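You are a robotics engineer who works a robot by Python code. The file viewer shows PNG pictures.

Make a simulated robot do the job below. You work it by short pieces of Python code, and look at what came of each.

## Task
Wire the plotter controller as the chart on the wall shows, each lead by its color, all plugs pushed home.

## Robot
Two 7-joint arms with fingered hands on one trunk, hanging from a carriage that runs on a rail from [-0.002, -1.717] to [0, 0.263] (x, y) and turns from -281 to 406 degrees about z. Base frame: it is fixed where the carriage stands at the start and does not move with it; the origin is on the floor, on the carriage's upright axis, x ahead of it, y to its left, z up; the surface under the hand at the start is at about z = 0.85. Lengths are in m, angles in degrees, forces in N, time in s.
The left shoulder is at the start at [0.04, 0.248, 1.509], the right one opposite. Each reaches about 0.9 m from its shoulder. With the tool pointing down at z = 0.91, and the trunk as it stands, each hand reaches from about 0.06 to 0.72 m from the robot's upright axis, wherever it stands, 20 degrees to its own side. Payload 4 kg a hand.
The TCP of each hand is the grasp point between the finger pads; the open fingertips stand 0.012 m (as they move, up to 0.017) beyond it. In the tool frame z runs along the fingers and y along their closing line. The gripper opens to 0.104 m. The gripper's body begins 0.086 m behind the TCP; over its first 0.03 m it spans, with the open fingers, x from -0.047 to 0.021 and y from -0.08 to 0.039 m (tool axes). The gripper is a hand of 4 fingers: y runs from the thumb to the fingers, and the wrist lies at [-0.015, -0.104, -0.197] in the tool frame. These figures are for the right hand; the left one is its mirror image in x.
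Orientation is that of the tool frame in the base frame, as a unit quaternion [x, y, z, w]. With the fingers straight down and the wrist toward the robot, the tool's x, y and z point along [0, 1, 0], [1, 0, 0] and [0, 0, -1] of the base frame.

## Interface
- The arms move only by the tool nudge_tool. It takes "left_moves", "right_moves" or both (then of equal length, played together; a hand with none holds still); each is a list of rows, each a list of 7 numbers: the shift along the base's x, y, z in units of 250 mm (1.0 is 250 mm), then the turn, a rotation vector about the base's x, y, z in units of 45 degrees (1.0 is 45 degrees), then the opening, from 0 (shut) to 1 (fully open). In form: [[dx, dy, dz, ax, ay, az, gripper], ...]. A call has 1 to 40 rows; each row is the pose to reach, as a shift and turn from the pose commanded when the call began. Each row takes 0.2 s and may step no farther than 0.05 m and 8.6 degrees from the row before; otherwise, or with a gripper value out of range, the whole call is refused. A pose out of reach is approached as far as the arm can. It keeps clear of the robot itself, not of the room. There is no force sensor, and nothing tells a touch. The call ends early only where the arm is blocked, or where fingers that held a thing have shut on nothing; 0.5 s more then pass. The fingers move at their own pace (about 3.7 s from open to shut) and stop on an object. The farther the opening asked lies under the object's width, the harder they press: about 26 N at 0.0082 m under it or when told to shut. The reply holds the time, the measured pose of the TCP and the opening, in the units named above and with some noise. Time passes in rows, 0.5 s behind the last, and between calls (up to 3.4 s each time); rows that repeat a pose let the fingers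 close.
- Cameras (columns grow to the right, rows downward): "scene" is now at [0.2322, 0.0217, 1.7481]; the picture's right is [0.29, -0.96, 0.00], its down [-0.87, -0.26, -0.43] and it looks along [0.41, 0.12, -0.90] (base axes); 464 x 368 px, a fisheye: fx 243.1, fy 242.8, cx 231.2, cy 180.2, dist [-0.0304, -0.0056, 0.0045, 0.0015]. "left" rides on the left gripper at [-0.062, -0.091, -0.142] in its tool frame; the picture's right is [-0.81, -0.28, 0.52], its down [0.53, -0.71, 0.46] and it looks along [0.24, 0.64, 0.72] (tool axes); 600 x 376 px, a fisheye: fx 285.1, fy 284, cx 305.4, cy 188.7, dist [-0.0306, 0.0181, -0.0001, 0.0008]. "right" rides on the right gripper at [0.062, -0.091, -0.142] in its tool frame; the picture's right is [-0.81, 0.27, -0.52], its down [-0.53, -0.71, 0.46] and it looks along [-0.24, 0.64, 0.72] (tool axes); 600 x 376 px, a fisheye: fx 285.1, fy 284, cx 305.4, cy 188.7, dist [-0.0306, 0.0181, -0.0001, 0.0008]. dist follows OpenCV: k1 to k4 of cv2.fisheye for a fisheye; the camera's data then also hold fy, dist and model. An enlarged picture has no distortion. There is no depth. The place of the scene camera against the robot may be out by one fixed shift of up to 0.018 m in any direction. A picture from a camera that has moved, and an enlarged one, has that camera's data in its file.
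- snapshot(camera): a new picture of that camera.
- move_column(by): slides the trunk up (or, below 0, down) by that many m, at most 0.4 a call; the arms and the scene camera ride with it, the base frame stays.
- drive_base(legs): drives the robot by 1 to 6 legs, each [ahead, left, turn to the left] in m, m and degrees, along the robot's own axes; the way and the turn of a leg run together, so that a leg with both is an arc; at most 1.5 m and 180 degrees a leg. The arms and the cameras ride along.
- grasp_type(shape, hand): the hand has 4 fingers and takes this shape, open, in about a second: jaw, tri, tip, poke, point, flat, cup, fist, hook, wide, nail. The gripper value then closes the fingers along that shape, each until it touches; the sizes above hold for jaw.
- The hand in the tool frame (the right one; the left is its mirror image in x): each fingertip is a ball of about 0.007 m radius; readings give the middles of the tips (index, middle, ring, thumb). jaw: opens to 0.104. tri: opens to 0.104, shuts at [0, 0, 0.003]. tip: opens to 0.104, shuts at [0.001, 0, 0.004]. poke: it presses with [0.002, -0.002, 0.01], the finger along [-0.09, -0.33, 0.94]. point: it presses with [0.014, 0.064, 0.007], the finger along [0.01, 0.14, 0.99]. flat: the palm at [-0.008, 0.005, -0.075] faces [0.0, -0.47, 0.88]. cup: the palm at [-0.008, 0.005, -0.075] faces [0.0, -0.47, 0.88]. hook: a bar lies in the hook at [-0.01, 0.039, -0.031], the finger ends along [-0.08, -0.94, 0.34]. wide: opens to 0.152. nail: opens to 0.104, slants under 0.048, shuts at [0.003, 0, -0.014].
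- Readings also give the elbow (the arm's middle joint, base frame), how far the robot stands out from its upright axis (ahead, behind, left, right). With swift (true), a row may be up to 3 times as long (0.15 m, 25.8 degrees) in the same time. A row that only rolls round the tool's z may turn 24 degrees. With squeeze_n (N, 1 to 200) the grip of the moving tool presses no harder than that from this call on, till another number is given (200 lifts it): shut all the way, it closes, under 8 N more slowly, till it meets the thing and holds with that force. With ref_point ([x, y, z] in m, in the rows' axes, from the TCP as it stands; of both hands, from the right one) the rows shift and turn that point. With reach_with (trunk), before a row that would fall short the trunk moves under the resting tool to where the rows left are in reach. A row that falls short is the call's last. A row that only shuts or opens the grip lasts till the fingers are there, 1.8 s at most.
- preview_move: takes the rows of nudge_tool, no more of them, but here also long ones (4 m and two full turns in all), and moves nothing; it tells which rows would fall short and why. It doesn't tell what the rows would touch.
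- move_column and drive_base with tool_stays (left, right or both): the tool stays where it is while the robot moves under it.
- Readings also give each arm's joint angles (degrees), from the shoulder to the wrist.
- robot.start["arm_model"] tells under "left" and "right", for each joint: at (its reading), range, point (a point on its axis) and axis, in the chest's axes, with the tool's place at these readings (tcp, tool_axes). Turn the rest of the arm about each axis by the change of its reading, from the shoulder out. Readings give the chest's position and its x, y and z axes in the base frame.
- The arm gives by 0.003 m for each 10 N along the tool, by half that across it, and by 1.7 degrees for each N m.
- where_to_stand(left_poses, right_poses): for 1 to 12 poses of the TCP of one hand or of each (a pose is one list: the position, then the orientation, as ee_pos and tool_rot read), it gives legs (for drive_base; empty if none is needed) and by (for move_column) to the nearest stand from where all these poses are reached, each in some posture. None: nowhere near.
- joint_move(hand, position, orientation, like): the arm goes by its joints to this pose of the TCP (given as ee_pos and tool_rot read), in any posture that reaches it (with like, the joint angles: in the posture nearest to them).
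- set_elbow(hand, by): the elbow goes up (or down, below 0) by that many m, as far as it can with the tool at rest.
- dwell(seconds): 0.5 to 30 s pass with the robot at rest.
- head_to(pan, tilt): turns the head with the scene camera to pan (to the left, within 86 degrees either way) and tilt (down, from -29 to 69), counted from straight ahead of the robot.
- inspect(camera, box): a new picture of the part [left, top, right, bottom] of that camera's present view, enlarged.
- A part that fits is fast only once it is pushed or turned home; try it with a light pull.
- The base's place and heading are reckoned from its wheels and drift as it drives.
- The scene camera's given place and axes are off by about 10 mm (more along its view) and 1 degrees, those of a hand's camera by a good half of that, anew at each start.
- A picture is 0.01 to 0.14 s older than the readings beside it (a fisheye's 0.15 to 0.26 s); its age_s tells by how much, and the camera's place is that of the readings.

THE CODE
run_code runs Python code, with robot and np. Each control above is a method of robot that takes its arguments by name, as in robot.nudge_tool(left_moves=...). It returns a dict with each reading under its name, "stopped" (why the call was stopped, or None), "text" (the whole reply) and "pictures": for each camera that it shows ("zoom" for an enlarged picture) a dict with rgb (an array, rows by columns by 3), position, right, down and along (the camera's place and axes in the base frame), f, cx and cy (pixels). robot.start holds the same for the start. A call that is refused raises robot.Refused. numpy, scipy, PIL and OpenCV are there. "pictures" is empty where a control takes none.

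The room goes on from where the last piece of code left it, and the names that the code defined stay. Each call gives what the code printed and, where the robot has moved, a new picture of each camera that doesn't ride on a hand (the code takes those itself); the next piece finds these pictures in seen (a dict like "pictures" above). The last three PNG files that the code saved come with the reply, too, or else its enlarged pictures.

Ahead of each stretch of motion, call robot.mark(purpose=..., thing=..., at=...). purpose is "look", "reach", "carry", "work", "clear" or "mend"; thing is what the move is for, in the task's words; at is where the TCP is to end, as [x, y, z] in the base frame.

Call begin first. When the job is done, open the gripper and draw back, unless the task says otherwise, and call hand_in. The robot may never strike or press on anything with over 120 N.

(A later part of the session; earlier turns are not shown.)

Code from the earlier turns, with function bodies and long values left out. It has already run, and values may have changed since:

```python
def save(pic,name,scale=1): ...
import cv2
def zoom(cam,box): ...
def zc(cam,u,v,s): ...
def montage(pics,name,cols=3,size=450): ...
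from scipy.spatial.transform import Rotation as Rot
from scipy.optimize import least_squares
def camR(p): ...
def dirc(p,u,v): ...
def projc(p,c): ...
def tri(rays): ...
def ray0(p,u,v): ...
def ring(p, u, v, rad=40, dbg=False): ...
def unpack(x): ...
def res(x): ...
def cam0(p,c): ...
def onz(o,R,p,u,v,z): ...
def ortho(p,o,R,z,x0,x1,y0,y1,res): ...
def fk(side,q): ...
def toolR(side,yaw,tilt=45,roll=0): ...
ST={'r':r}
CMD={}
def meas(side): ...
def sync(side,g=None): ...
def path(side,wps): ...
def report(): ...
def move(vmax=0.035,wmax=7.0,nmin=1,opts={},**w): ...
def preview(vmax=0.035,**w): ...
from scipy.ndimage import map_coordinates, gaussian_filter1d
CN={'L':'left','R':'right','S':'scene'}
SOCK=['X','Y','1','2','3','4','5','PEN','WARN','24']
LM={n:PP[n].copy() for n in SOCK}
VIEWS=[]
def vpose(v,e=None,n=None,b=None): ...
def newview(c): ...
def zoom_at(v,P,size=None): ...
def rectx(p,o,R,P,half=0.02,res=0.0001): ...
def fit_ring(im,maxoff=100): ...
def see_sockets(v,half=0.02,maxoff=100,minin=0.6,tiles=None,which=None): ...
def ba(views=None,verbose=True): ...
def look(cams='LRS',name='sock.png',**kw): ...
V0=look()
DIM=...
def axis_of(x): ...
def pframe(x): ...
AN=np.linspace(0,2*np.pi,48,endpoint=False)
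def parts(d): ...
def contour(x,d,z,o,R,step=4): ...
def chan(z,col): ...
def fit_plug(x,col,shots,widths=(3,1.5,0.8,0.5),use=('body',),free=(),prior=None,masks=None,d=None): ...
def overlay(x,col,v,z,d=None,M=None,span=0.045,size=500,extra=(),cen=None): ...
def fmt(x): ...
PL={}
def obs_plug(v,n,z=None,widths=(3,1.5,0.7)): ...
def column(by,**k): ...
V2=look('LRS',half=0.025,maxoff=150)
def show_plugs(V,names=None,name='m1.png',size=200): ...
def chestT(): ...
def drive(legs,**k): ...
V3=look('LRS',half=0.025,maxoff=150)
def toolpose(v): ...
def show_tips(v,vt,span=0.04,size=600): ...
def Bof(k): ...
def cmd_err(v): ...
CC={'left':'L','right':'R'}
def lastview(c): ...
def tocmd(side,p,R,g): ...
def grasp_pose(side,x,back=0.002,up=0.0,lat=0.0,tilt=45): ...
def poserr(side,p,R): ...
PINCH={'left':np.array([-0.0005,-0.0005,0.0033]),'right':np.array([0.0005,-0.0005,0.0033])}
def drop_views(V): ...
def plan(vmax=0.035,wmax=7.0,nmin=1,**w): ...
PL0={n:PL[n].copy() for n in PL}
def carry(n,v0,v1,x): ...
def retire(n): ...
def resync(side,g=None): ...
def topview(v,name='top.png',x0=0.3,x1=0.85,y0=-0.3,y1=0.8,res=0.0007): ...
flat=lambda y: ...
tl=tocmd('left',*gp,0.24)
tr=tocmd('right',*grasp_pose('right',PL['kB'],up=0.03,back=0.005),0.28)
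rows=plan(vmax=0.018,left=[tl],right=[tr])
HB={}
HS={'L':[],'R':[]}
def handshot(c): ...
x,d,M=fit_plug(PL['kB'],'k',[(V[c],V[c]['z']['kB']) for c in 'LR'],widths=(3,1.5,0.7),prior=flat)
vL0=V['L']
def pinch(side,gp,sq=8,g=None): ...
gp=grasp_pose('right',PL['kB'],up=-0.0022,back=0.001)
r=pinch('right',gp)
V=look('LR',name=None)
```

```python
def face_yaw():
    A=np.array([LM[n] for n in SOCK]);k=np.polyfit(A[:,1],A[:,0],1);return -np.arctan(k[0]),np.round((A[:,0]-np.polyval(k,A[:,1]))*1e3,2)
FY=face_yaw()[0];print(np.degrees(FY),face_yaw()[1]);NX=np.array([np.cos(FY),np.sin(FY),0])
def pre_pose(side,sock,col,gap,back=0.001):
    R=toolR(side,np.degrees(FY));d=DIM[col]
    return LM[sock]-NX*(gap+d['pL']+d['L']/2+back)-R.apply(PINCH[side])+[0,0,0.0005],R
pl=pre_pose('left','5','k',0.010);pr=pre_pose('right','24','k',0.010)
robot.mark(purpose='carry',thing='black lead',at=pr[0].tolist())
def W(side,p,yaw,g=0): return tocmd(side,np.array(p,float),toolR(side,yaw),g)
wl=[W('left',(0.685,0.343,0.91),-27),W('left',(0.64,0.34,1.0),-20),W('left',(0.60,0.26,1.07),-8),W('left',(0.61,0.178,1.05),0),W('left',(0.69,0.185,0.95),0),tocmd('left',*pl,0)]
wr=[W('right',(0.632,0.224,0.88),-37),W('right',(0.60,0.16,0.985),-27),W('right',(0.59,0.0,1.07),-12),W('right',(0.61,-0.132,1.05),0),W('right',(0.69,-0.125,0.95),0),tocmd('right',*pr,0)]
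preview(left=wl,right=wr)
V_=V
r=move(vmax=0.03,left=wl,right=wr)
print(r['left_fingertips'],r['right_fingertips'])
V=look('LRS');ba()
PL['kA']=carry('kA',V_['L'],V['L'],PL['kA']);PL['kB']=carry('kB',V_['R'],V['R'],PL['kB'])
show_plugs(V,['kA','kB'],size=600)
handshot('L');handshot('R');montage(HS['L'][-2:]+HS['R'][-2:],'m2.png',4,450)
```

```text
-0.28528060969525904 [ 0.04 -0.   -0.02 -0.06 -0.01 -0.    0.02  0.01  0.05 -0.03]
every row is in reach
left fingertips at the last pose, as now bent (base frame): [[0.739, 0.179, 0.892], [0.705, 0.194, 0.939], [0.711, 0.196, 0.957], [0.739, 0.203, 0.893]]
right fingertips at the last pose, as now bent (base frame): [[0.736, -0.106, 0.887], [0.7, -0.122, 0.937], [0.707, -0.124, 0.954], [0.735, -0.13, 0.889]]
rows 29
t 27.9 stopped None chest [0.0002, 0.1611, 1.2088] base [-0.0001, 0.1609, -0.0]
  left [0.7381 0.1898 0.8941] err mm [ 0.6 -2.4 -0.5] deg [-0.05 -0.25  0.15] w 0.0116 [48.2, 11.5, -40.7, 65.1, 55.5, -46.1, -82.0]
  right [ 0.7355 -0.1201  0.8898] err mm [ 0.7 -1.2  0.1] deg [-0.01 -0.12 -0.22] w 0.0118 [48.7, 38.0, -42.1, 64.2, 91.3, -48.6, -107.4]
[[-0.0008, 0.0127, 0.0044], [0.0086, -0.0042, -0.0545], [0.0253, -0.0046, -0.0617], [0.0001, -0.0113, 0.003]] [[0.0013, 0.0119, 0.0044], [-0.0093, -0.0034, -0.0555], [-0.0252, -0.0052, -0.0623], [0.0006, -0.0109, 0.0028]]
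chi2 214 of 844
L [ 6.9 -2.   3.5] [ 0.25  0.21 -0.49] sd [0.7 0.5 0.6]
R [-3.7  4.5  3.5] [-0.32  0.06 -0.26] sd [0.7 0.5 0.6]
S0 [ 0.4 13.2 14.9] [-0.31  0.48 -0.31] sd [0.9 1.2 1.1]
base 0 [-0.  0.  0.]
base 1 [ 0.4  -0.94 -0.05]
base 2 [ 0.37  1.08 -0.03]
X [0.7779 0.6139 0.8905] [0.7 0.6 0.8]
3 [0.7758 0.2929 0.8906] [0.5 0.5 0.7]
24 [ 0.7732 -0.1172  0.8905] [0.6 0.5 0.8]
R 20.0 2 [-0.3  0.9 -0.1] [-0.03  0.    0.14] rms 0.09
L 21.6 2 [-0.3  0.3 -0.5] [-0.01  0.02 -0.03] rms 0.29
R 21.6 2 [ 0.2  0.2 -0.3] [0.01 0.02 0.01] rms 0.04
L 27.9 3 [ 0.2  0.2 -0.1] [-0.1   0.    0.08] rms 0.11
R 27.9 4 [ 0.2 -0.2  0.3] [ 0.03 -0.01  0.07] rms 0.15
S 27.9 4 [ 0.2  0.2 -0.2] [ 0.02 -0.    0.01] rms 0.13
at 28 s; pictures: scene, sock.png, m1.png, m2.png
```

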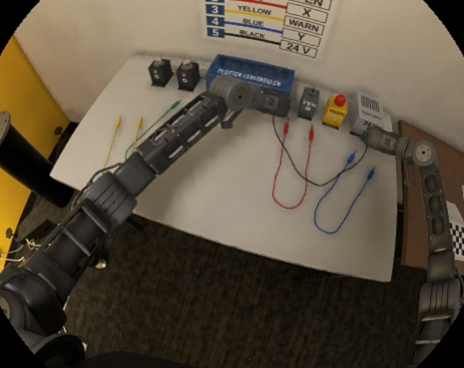

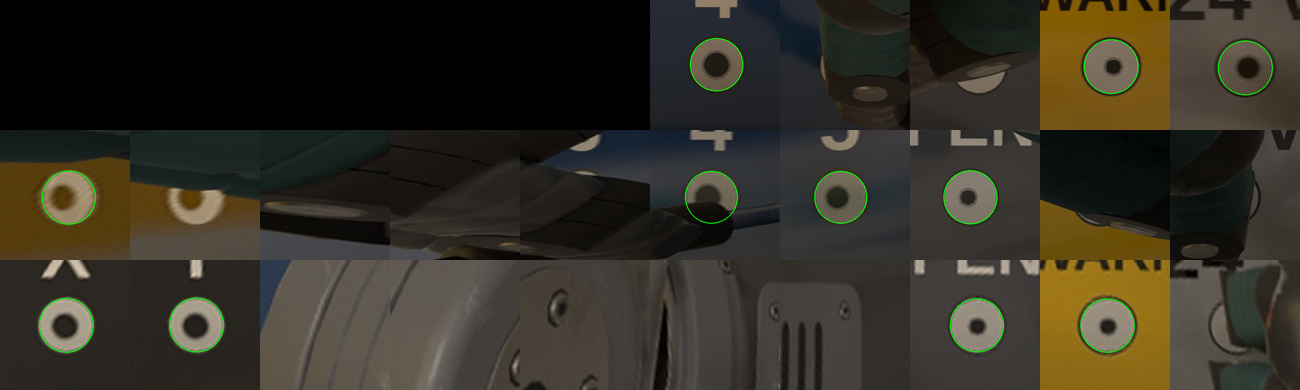

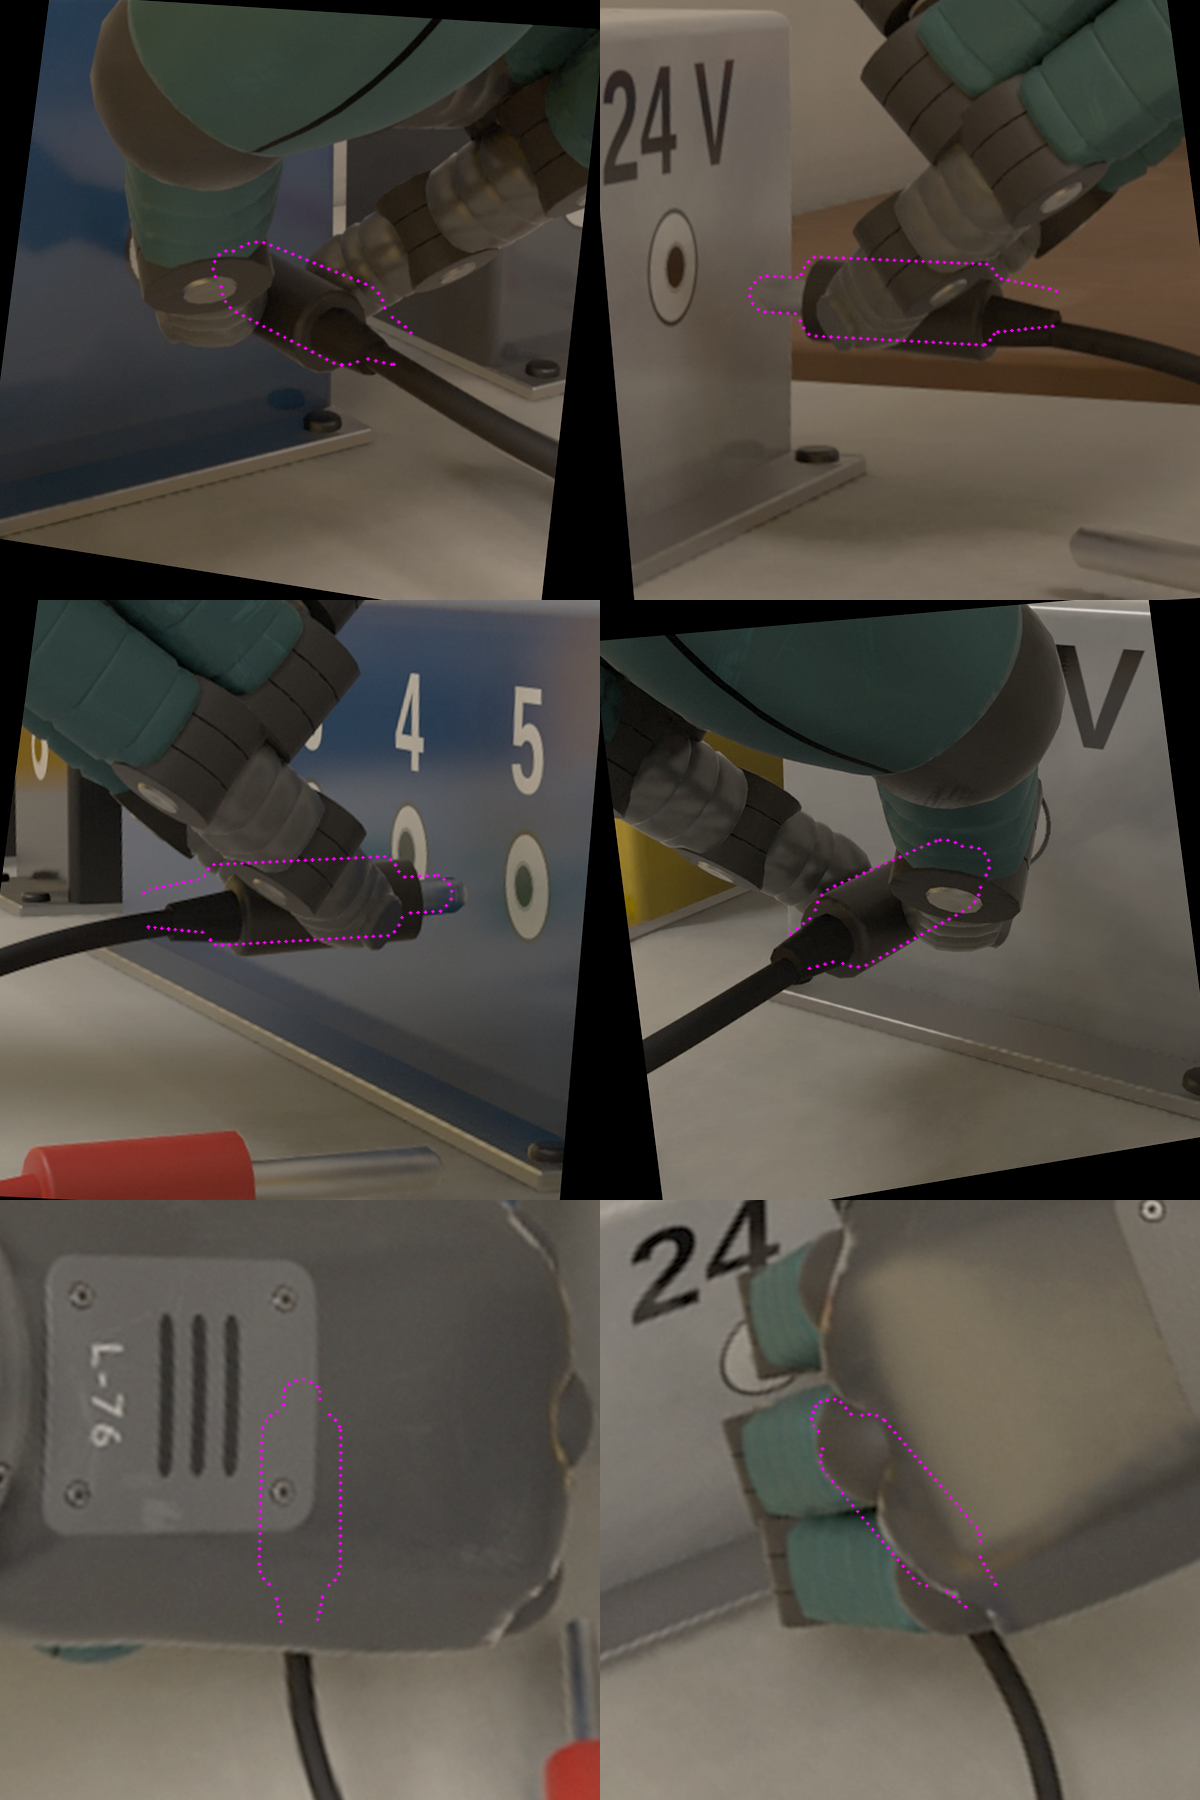

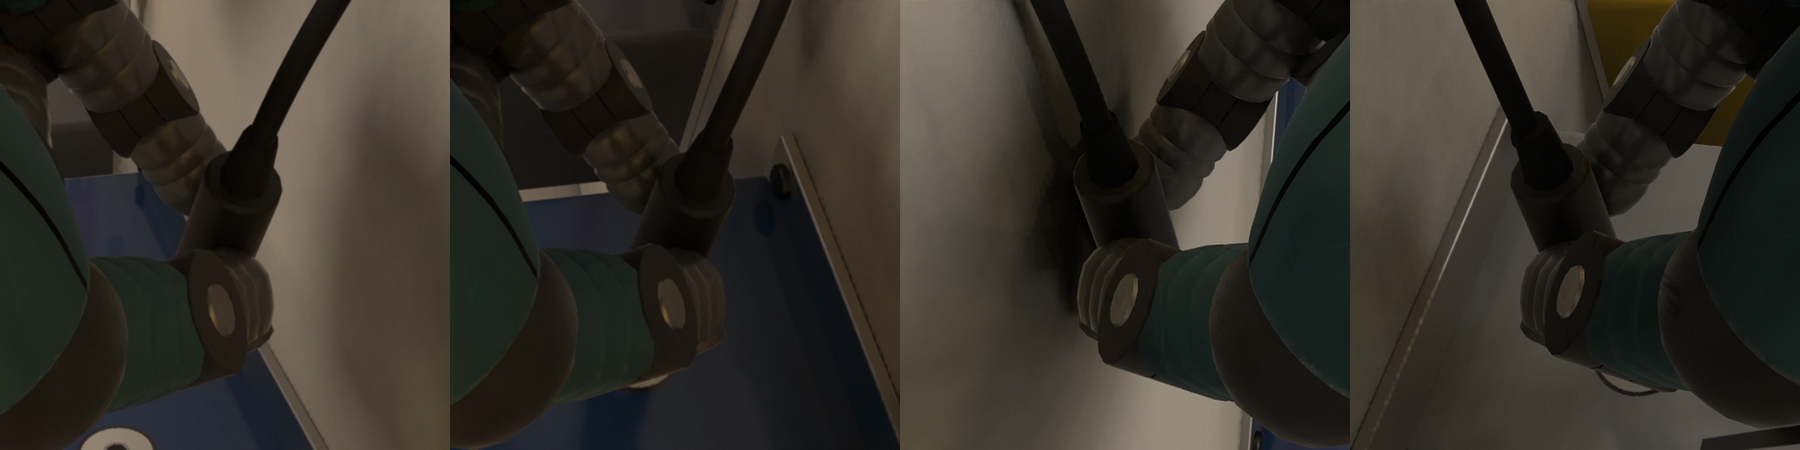

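```python
for c in DIM: DIM[c].update(f=0.0003,s1=0.0042,s2=0.0027,sL=0.010,ch=DIM[c]['pr']*0.6)
def parts(d):
    h=d['L']/2;f=d['f'];e=h+d['pL'];pr=d['pr'];ch=d['ch']
    prof={'body':[(-h,d['r']-f),(-h+f,d['r']),(h-f,d['r']),(h,d['r']-f)],
          'pin':[(h,pr),(e-ch,pr),(e,pr*d.get('tr',0.5))],
          'sr':[(-h,d['s1']),(-h-d['sL'],d['s2'])],'cab':[(-h-d['sL'],.002),(-h-.03,.002)]}
    return {k:np.concatenate([np.c_[np.full(48,s_),r_*np.cos(AN),r_*np.sin(AN)] for s_,r_ in v]) for k,v in prof.items()}
tiles=[]
for n,v in (('kA',V2['R']),('kB',V2['R']),('gB',V3['R']),('rA',V2['L']),('bA',V2['L']),('yB',V0['R'])):
    x0=PL0[n].copy();x0[:3]=LM.get(n+'_0',LM.get(n));x0[4]=0;o,R=vpose(v);u=(x0[:3]-o)/np.linalg.norm(x0[:3]-o)
    x,d,M=fit_plug(x0,n[0],[(v,v['z'][n])],widths=(1.5,1,0.6,0.4),use=('body','pin','sr'),free=('r','L','pL','pr','s1','s2','sL'),prior=lambda y:np.r_[(y[:3]-x0[:3])@u/1e-5,(y[3]-x0[3])/0.001,y[4]/0.01])
    print(n,fmt(x),{k:round(a*1e3,2) for k,a in d.items()});tiles.append(overlay(x,n[0],v,v['z'][n],d,span=0.03 if n[0] in 'kgy' else 0.04,size=650))
montage(tiles,'m1.png',3,650)
```

```text
kA [0.6917 0.3406 0.8571] yaw -27.5 pitch 0.4 {'r': np.float64(6.11), 'L': np.float64(27.87), 'pr': np.float64(2.56), 'pL': np.float64(9.02), 'f': 0.3, 's1': np.float64(4.01), 's2': np.float64(2.78), 'sL': np.float64(10.36), 'ch': 1.65}
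kB [0.6546 0.2696 0.8571] yaw -27.4 pitch 0.4 {'r': np.float64(5.98), 'L': np.float64(28.05), 'pr': np.float64(2.48), 'pL': np.float64(8.91), 'f': 0.3, 's1': np.float64(3.96), 's2': np.float64(2.81), 'sL': np.float64(10.21), 'ch': 1.65}
gB [0.6668 0.4284 0.8569] yaw -20.4 pitch 0.2 {'r': np.float64(6.23), 'L': np.float64(28.04), 'pr': np.float64(1.81), 'pL': np.float64(13.4), 'f': 0.3, 's1': np.float64(4.06), 's2': np.float64(2.79), 'sL': np.float64(10.21), 'ch': 1.05}
rA [0.6979 0.1453 0.858 ] yaw 1.9 pitch 0.2 {'r': np.float64(7.42), 'L': np.float64(28.0), 'pr': np.float64(3.13), 'pL': np.float64(29.61), 'f': 0.3, 's1': np.float64(4.05), 's2': np.float64(2.76), 'sL': np.float64(10.2), 'ch': 1.9}
bA [ 0.6612 -0.0717  0.858 ] yaw -25.6 pitch 0.0 {'r': np.float64(7.31), 'L': np.float64(28.08), 'pr': np.float64(3.17), 'pL': np.float64(29.5), 'f': 0.3, 's1': np.float64(3.98), 's2': np.float64(2.64), 'sL': np.float64(9.94), 'ch': 1.9}
yB [0.9041 0.5288 1.025 ] yaw 16.7 pitch -0.2 {'r': np.float64(3.45), 'L': np.float64(926.93), 'pr': np.float64(1.54), 'pL': np.float64(13.02), 'f': 0.3, 's1': np.float64(1.31), 's2': np.float64(25.9), 'sL': np.float64(-152.12), 'ch': 1.05}
at 28 s; pictures: m1.png
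```

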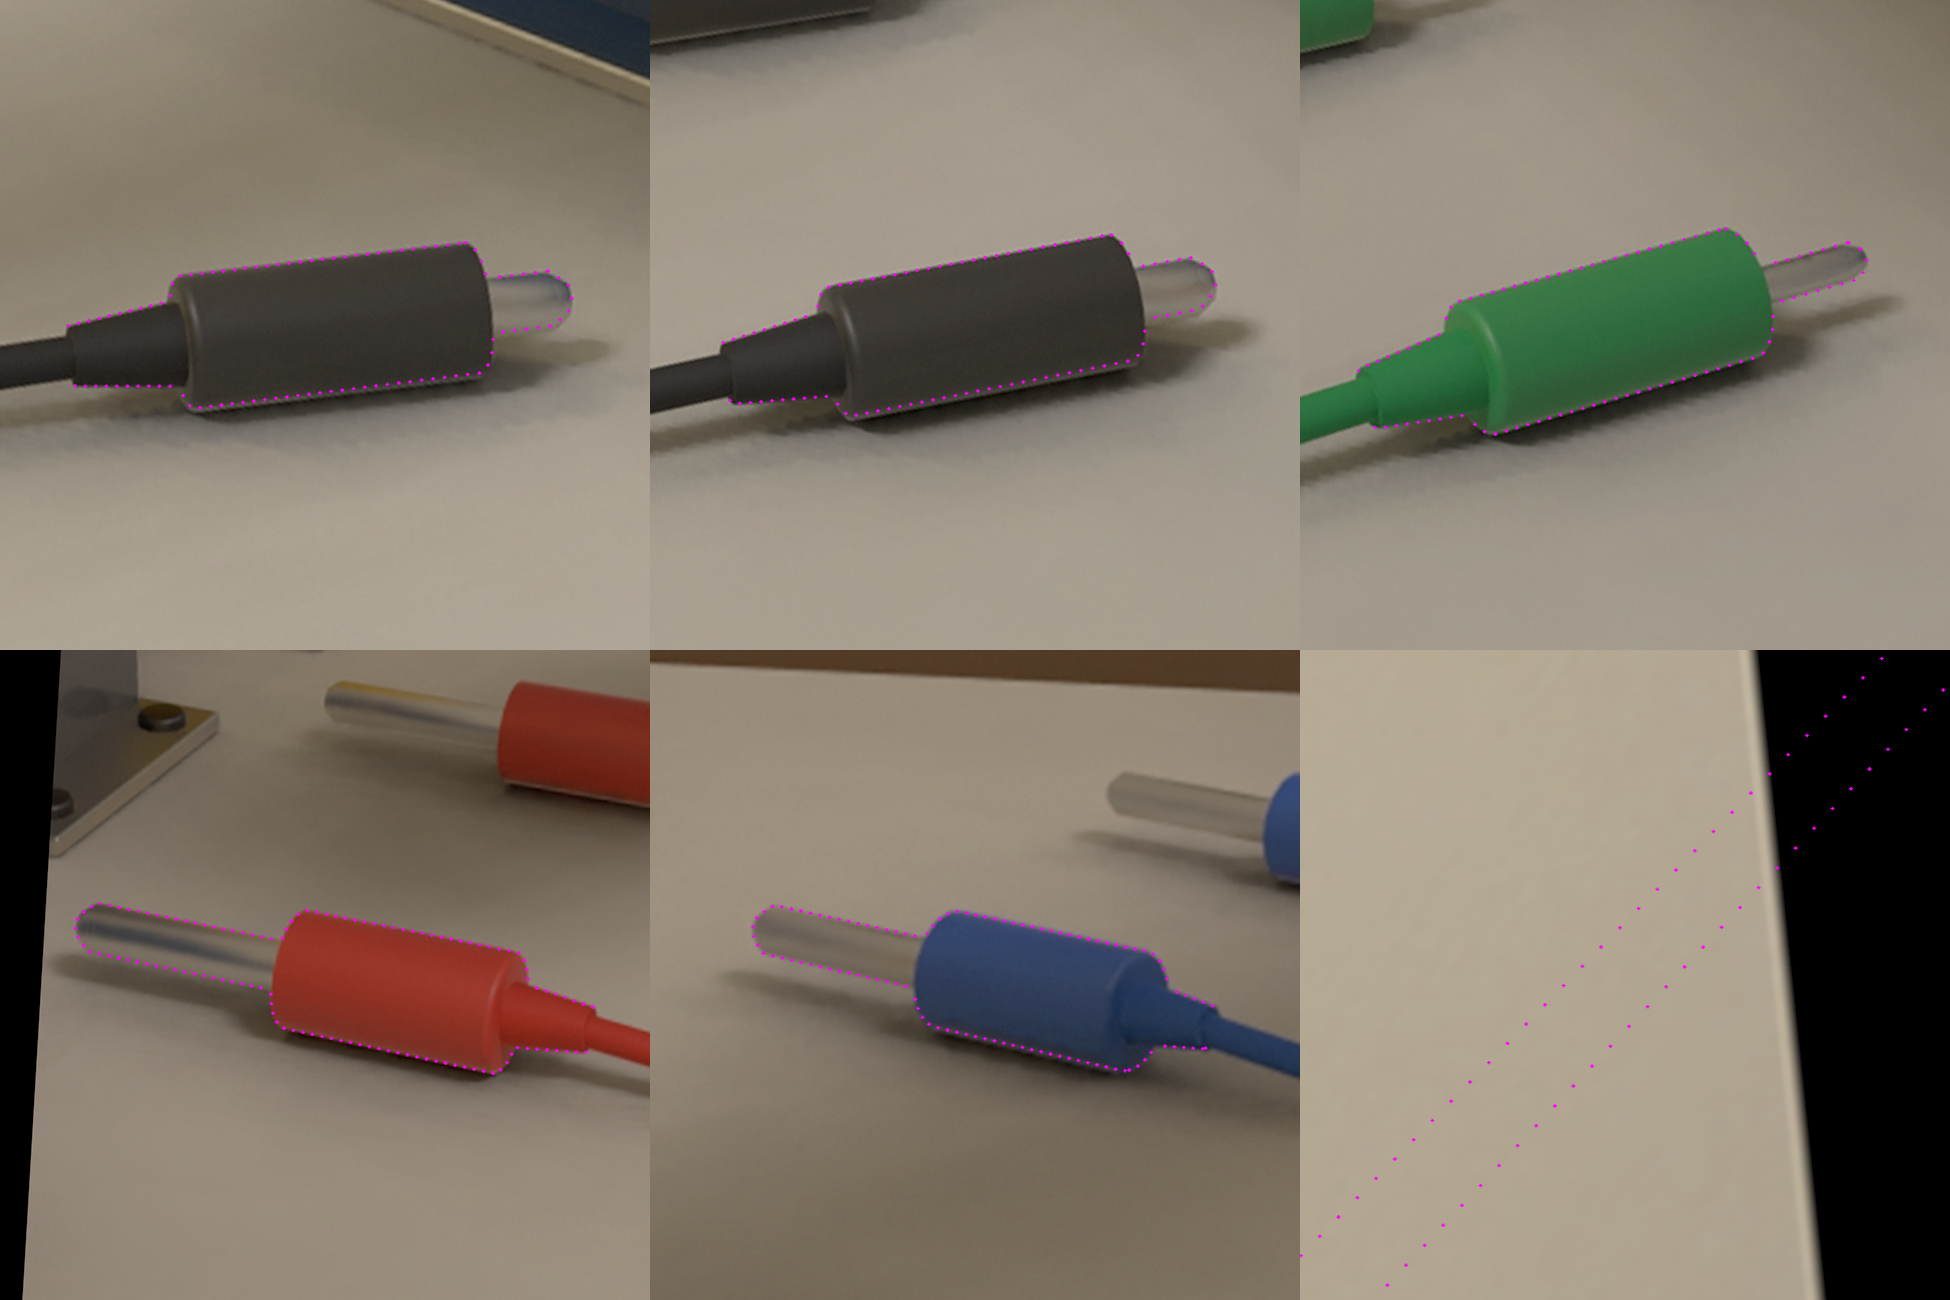

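```python
for c in DIM: DIM[c].update(L=0.028,s1=0.00403,s2=0.00277,sL=0.0102,r=0.00742 if c in 'rb' else 0.0062)
DIM['k'].update(pr=0.00265,pL=0.0090);DIM['g'].update(pL=0.0134);DIM['r'].update(pL=0.0296);DIM['b'].update(pL=0.0296)
def fit_held(x,col,shots,own,widths=(2,1.2,0.7,0.45),x_pr=None,extra_mask=None):
    x=np.array(x,float);x00=x.copy();d=DIM[col];pt=parts(d);poses=[vpose(v) for v,z in shots]
    ims=[cv2.GaussianBlur(255*(z['rgb'].astype(np.float32)/255)**0.6,(0,0),0.9) for v,z in shots]
    chs=[cv2.GaussianBlur(chan(z,col),(0,0),0.9) for v,z in shots]
    for w in widths:
        M=[]
        for si,((v,z),(o,R)) in enumerate(zip(shots,poses)):
            ppm=z['f']/((x[:3]-o)@R)[2]/1000;C=contour(x,d,z,o,R,max(2,0.45*ppm))
            q=np.array([pt[c[0]][c[1]]*(1-c[3])+pt[c[0]][c[2]]*c[3] for c in C]);s_=q[:,0]*1e3;top=q[:,2]>0
            ip=np.array([c[0]=='pin' for c in C])
            if v['c']==own: vis=np.where(top,s_<3,s_<-3)
            else: vis=np.where(top,(s_>10.5)|(s_<-17.5),(s_>10.5)|(s_<-2))
            if extra_mask: vis=extra_mask(v['c'],s_,top,vis)
            q=q[vis];ip=ip[vis];p=np.array([c[4] for c in C])[vis];n=np.array([c[5] for c in C])[vis]
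            Wd=max(2.0,w*ppm);ts=np.arange(-Wd-3,Wd+3.01,0.2);co=[p[:,1,None]+n[:,1,None]*ts,p[:,0,None]+n[:,0,None]*ts]
            D=np.sqrt(sum(gaussian_filter1d(map_coordinates(ims[si][...,k],co,order=1,mode='nearest'),4,axis=1,order=1)**2 for k in range(3))/3)*5
            if col!='k':
                Dc=-gaussian_filter1d(map_coordinates(chs[si],co,order=1,mode='nearest'),4,axis=1,order=1)*5;D[~ip]=Dc[~ip]
            Dw=D*np.exp(-ts**2/(2*(1.2*Wd)**2));Dw[:,np.abs(ts)>Wd]=0;k=Dw.argmax(1);st=D[np.arange(len(k)),k]
            ok=(st>0.9)&(np.abs(ts[k])<Wd-0.3)
            M.append((q[ok],(p+n*ts[k][:,None])[ok],n[ok],np.hypot(0.4,0.08*ppm)))
        def f(y):
            F=pframe(y);r=[]
            for m,(v,z),(o,R) in zip(M,shots,poses):
                e=((projc(z,(y[:3]+m[0]@F-o)@R)-m[1])*m[2]).sum(1)/m[3];cc=max(1.2,w*2.5)
                r.append(np.sign(e)*cc*np.sqrt(np.log1p((e/cc)**2)))
            return np.concatenate(r+[(y-x00)/[.003,.003,.003,.06,.1]])
        so=least_squares(f,x,x_scale=[.001,.001,.001,.05,.05]);x=so.x
    return x,[len(m[0]) for m in M],np.sqrt(np.mean(so.fun**2))
def tip_of(x,col): return x[:3]+axis_of(x)*(DIM[col]['L']/2+DIM[col]['pL'])
def rel(P_,sock):
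    e=P_-LM[sock];return np.round(np.array([e@NX,e@[-NX[1],NX[0],0],e[2]])*1e3,2)
def held(V,items,name='m1.png',size=650,widths=(3,2,1.2,0.7,0.45),**kw):
    tiles=[]
    for n,own,sock in items:
        shots=[]
        for c in 'LR':
            v=V[c];o,R=vpose(v);cen=PL[n][:3]+axis_of(PL[n])*(DIM[n[0]]['pL']-0.006)/2
            z=zoom_at(v,cen,max(44,(0.075 if n[0] in 'rb' else 0.06)*285/np.linalg.norm(cen-o)));v.setdefault('z',{})[n]=z
            if z: shots.append((v,z))
        x,cnt,rms=fit_held(PL[n],n[0],shots,own,widths=widths,**kw);PL[n]=x
        print(n,'tip',rel(tip_of(x,n[0]),sock),'front',rel(x[:3]+axis_of(x)*0.014,sock),'yaw %.1f pitch %.1f'%(np.degrees(x[3]-FY),np.degrees(x[4])),cnt,round(rms,2))
        if own in V:
            p,R=toolpose(V[own]);print('    in tool',np.round(R.inv().apply(x[:3]-p)*1e3,2),np.round(R.inv().apply(axis_of(x)),3))
        tiles+=[overlay(x,n[0],v,z,span=0.04 if n[0] in 'rb' else 0.032,size=size,extra=[LM[sock]]) for v,z in shots]
    montage(tiles,name,2,size)
FY=face_yaw()[0];NX=np.array([np.cos(FY),np.sin(FY),0])
PL['kA'][:3]+=[0.002,0,-0.001];PL['kA'][4]=np.radians(3);PL['kB'][2]-=0.0012;PL['kB'][4]=np.radians(4)
held(V,[('kA','L','5'),('kB','R','24')])
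```

```text
kA tip [-11.29  -1.94  -0.45] front [-20.28  -1.92  -0.88] yaw -0.1 pitch 2.7 [82, 144] 0.83
    in tool [-0.8   0.08  4.95] [0.736 0.011 0.677]
kB tip [-14.48  -1.14  -3.52] front [-23.46  -0.81  -4.04] yaw -2.1 pitch 3.3 [137, 88] 0.93
    in tool [3.4  0.21 3.71] [-0.749 -0.033  0.661]
at 28 s; pictures: m1.png
```

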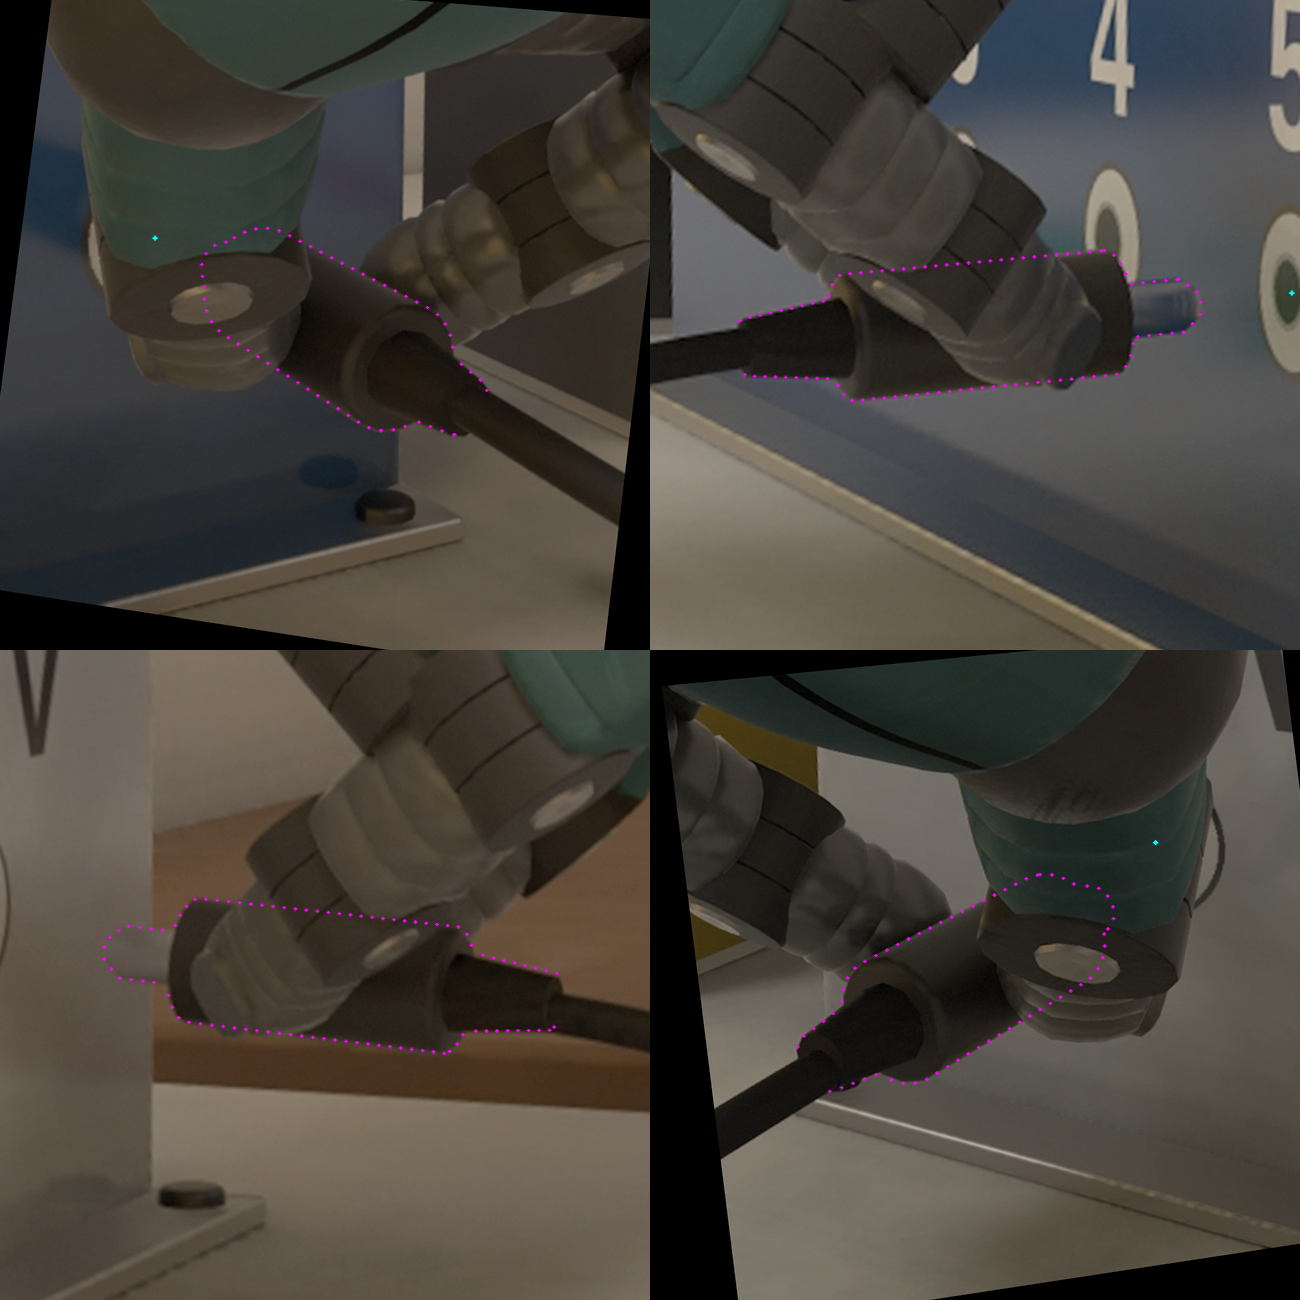

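```python
def aligned(side,n,sock,gap,rot=True,g=0):
    x=PL[n];a=axis_of(x);w=np.cross(a,NX);D=Rot.from_rotvec(w if rot else w*0)
    v=lastview(CC[side]);p,R=toolpose(v);B,t=Bof(v['base'])
    pn=LM[sock]-NX*gap+D.apply(p-tip_of(x,n[0]))
    return (CMD[side][0]+B.inv().apply(pn-p),B.inv()*D*B*CMD[side][1],g)
def remeasure(items,cams='LR',verbose=False,**kw):
    global V
    V_={c:lastview(c) for c in 'LR'}
    V=look(cams,minin=0.45,maxoff=60);ba(verbose=verbose)
    for n,own,sock in items: PL[n]=carry(n,V_[own],V[own],PL[n])
    held(V,items,**kw)
IT=[('kA','L','5'),('kB','R','24')]
tl=aligned('left','kA','5',0.0015);tr=aligned('right','kB','24',0.0015)
robot.mark(purpose='carry',thing='black lead',at=tr[0].tolist())
r=move(vmax=0.005,nmin=4,left=[tl],right=[tr])
remeasure(IT)
```

```text
rows 4
t 29.1 stopped None chest [0.0002, 0.161, 1.2088] base [-0.0001, 0.1609, -0.0]
  left [0.7477 0.1929 0.8965] err mm [ 0.3 -1.1  0.3] deg [-0.03 -0.14 -0.08] w 0.014 [51.3, 9.9, -40.2, 59.8, 58.1, -48.4, -83.8]
  right [ 0.7479 -0.1194  0.8939] err mm [-0.2 -0.7 -0.6] deg [-0.32  0.03 -0.1 ] w 0.0118 [54.1, 33.9, -42.7, 55.1, 92.6, -55.1, -110.7]
kA tip [-2.5   2.31  0.73] front [-11.48   1.78   0.67] yaw 3.4 pitch 0.4 [86, 143] 0.59
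    in tool [-1.16  0.13  4.63] [ 0.741 -0.051  0.669]
kB tip [-3.02  1.31 -0.68] front [-12.02   1.21  -0.75] yaw 0.6 pitch 0.5 [138, 77] 1.01
    in tool [3.56 1.55 4.41] [-0.757 -0.025  0.653]
at 29 s; pictures: scene, sock.png, m1.png
```

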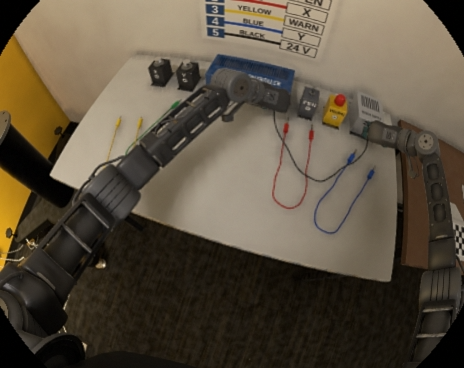

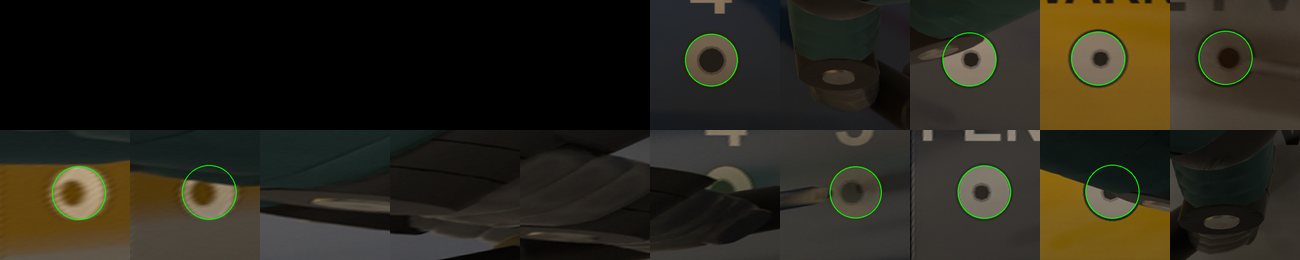

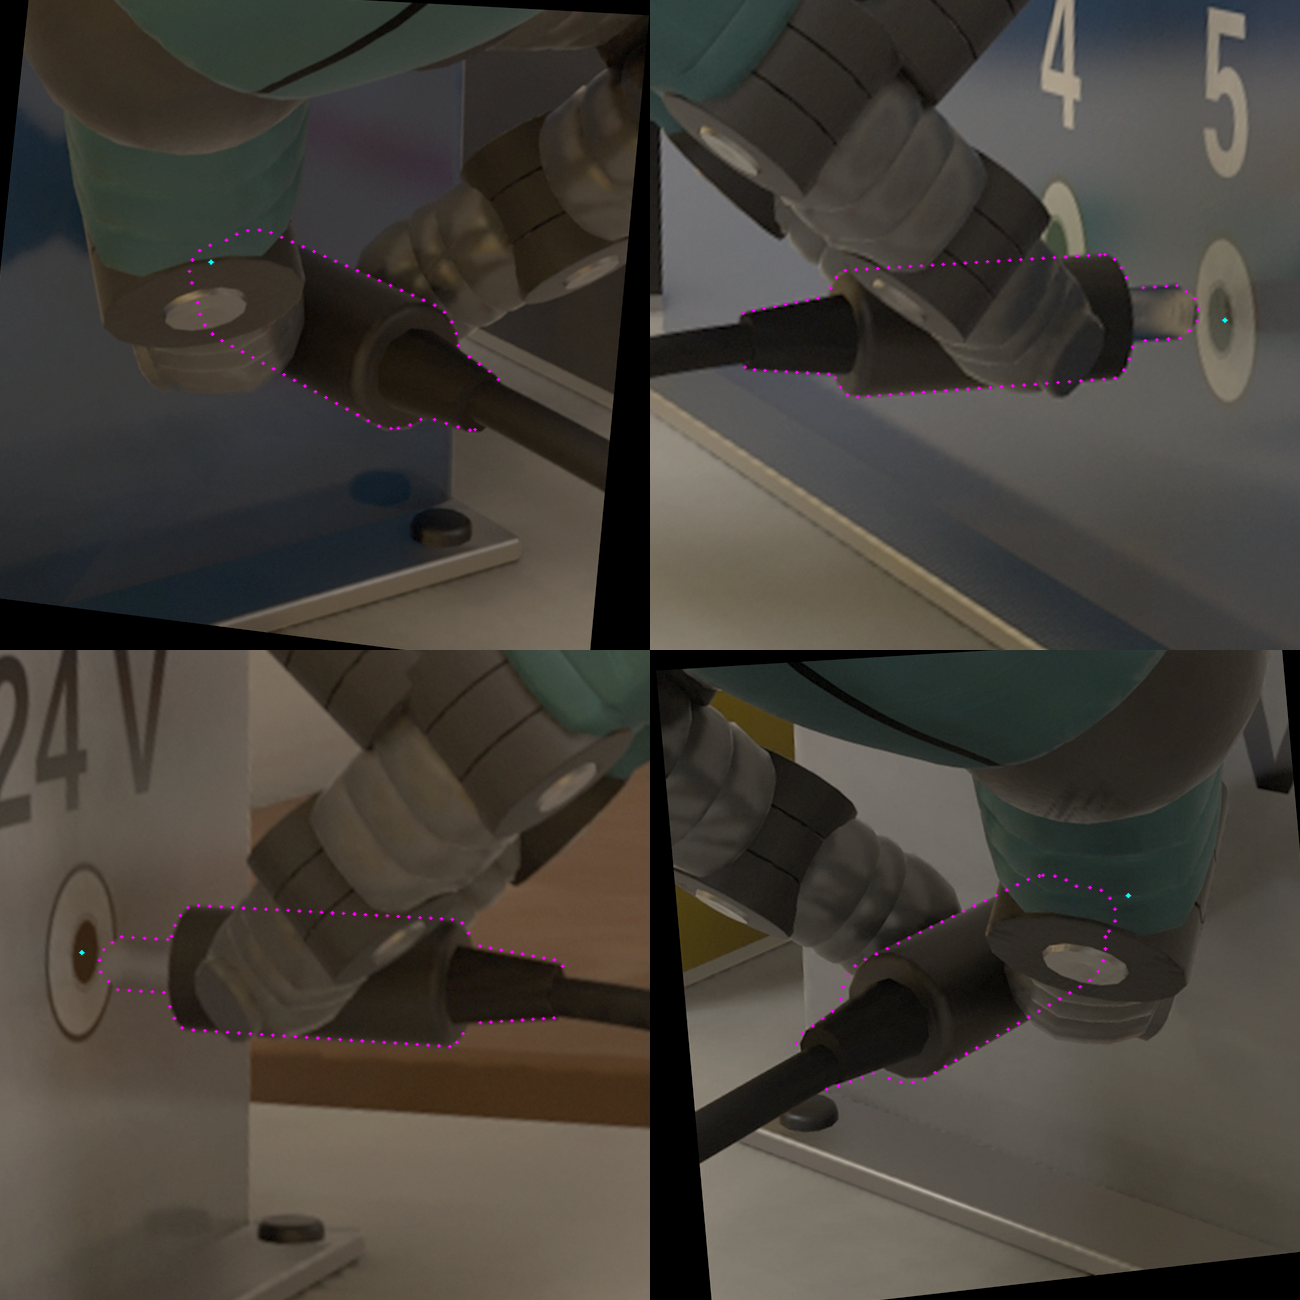

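```python
def gam(z,g=0.6): return (255*(z['rgb']/255.)**g).astype(np.uint8)
def cmp_hand(cs='LR',new=True):
    tiles=[]
    for c in cs:
        if new: handshot(c)
        a,b=[gam(z).mean(2) for z in HS[c][-2:]];a=a*b.mean()/a.mean()
        tiles+=[gam(HS[c][-2]),gam(HS[c][-1]),np.clip(np.dstack([a,b,b])*1.5,0,255).astype(np.uint8)]
    montage(tiles,'m2.png',3,600)
cmp_hand()
print(r['left_fingertips'],r['right_fingertips'])
ba()
for c in 'LR':
    for v in [v for v in VIEWS if v['c']==c][-5:]:
        e=cmd_err(v);print(c,v['t'],np.round(e[0]*1e3,1),np.round(np.degrees(e[1]),2),'n',np.round(v['n'][:3]*1e3,1))
```

```text
[[-0.0008, 0.0127, 0.0044], [0.0086, -0.0042, -0.0545], [0.0253, -0.0046, -0.0617], [-0.0006, -0.011, 0.002]] [[0.0013, 0.0119, 0.0044], [-0.0093, -0.0034, -0.0555], [-0.0252, -0.0052, -0.0623], [0.0006, -0.0109, 0.0028]]
chi2 232 of 883
L [ 7.1 -2.3  3.5] [ 0.17  0.2  -0.51] sd [0.7 0.4 0.6]
R [-3.7  4.4  3.7] [-0.26  0.07 -0.3 ] sd [0.7 0.4 0.6]
S0 [ 0.6 12.9 15. ] [-0.32  0.48 -0.38] sd [0.8 1.2 1. ]
base 0 [-0.  0.  0.]
base 1 [ 0.25 -0.99 -0.05]
base 2 [ 0.2   1.21 -0.04]
X [0.7774 0.6141 0.8905] [0.7 0.6 0.7]
3 [0.7757 0.2932 0.8906] [0.4 0.4 0.7]
24 [ 0.7737 -0.1169  0.8905] [0.5 0.5 0.7]
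R 21.6 2 [ 0.1  0.2 -0.3] [0.02 0.02 0.01] rms 0.04
L 27.9 3 [0.4 0.4 0.1] [-0.11 -0.    0.11] rms 0.1
R 27.9 4 [ 0.6 -0.5  0.4] [ 0.03 -0.01  0.07] rms 0.18
S 27.9 4 [ 0.2  0.2 -0.2] [ 0.01 -0.    0.02] rms 0.13
L 29.1 4 [-0.3 -0.6 -1.2] [ 0.09  0.02 -0.03] rms 0.12
R 29.1 5 [-0.7  0.5 -0.3] [-0.01  0.   -0.02] rms 0.2
L 18.5 [ 1.2 -1.4 -0.2] [-0.19  0.   -0.32] n [-0.7 -0.4 -0.3]
L 20.0 [-0.7  0.1 -0.6] [-0.13  0.11 -0.26] n [0.3 0.1 0.1]
L 21.6 [ 0.8 -0.1 -0.6] [-0.12  0.03 -0.23] n [-0.2  0.4 -0.4]
L 27.9 [ 0.3 -1.5 -1.3] [-0.12 -0.28  0.19] n [0.4 0.4 0.1]
L 29.1 [-0.2 -0.4 -0.9] [ 0.01 -0.14  0.04] n [-0.3 -0.6 -1.2]
R 18.5 [-0.1  0.3  0.3] [-0.32  0.09  0.17] n [ 0.1  0.4 -0.1]
R 20.0 [0.5 2.3 2.1] [-0.01  0.03 -0.05] n [-0.3  0.9 -0.1]
R 21.6 [2.2 1.9 4.2] [ 0.49 -0.35  0.12] n [ 0.1  0.2 -0.3]
R 27.9 [0.9 0.5 1.2] [ 0.01 -0.07 -0.21] n [ 0.6 -0.5  0.4]
R 29.1 [-0.6  0.9  0.9] [-0.15  0.09 -0.04] n [-0.7  0.5 -0.3]
at 29 s; pictures: m2.png
```

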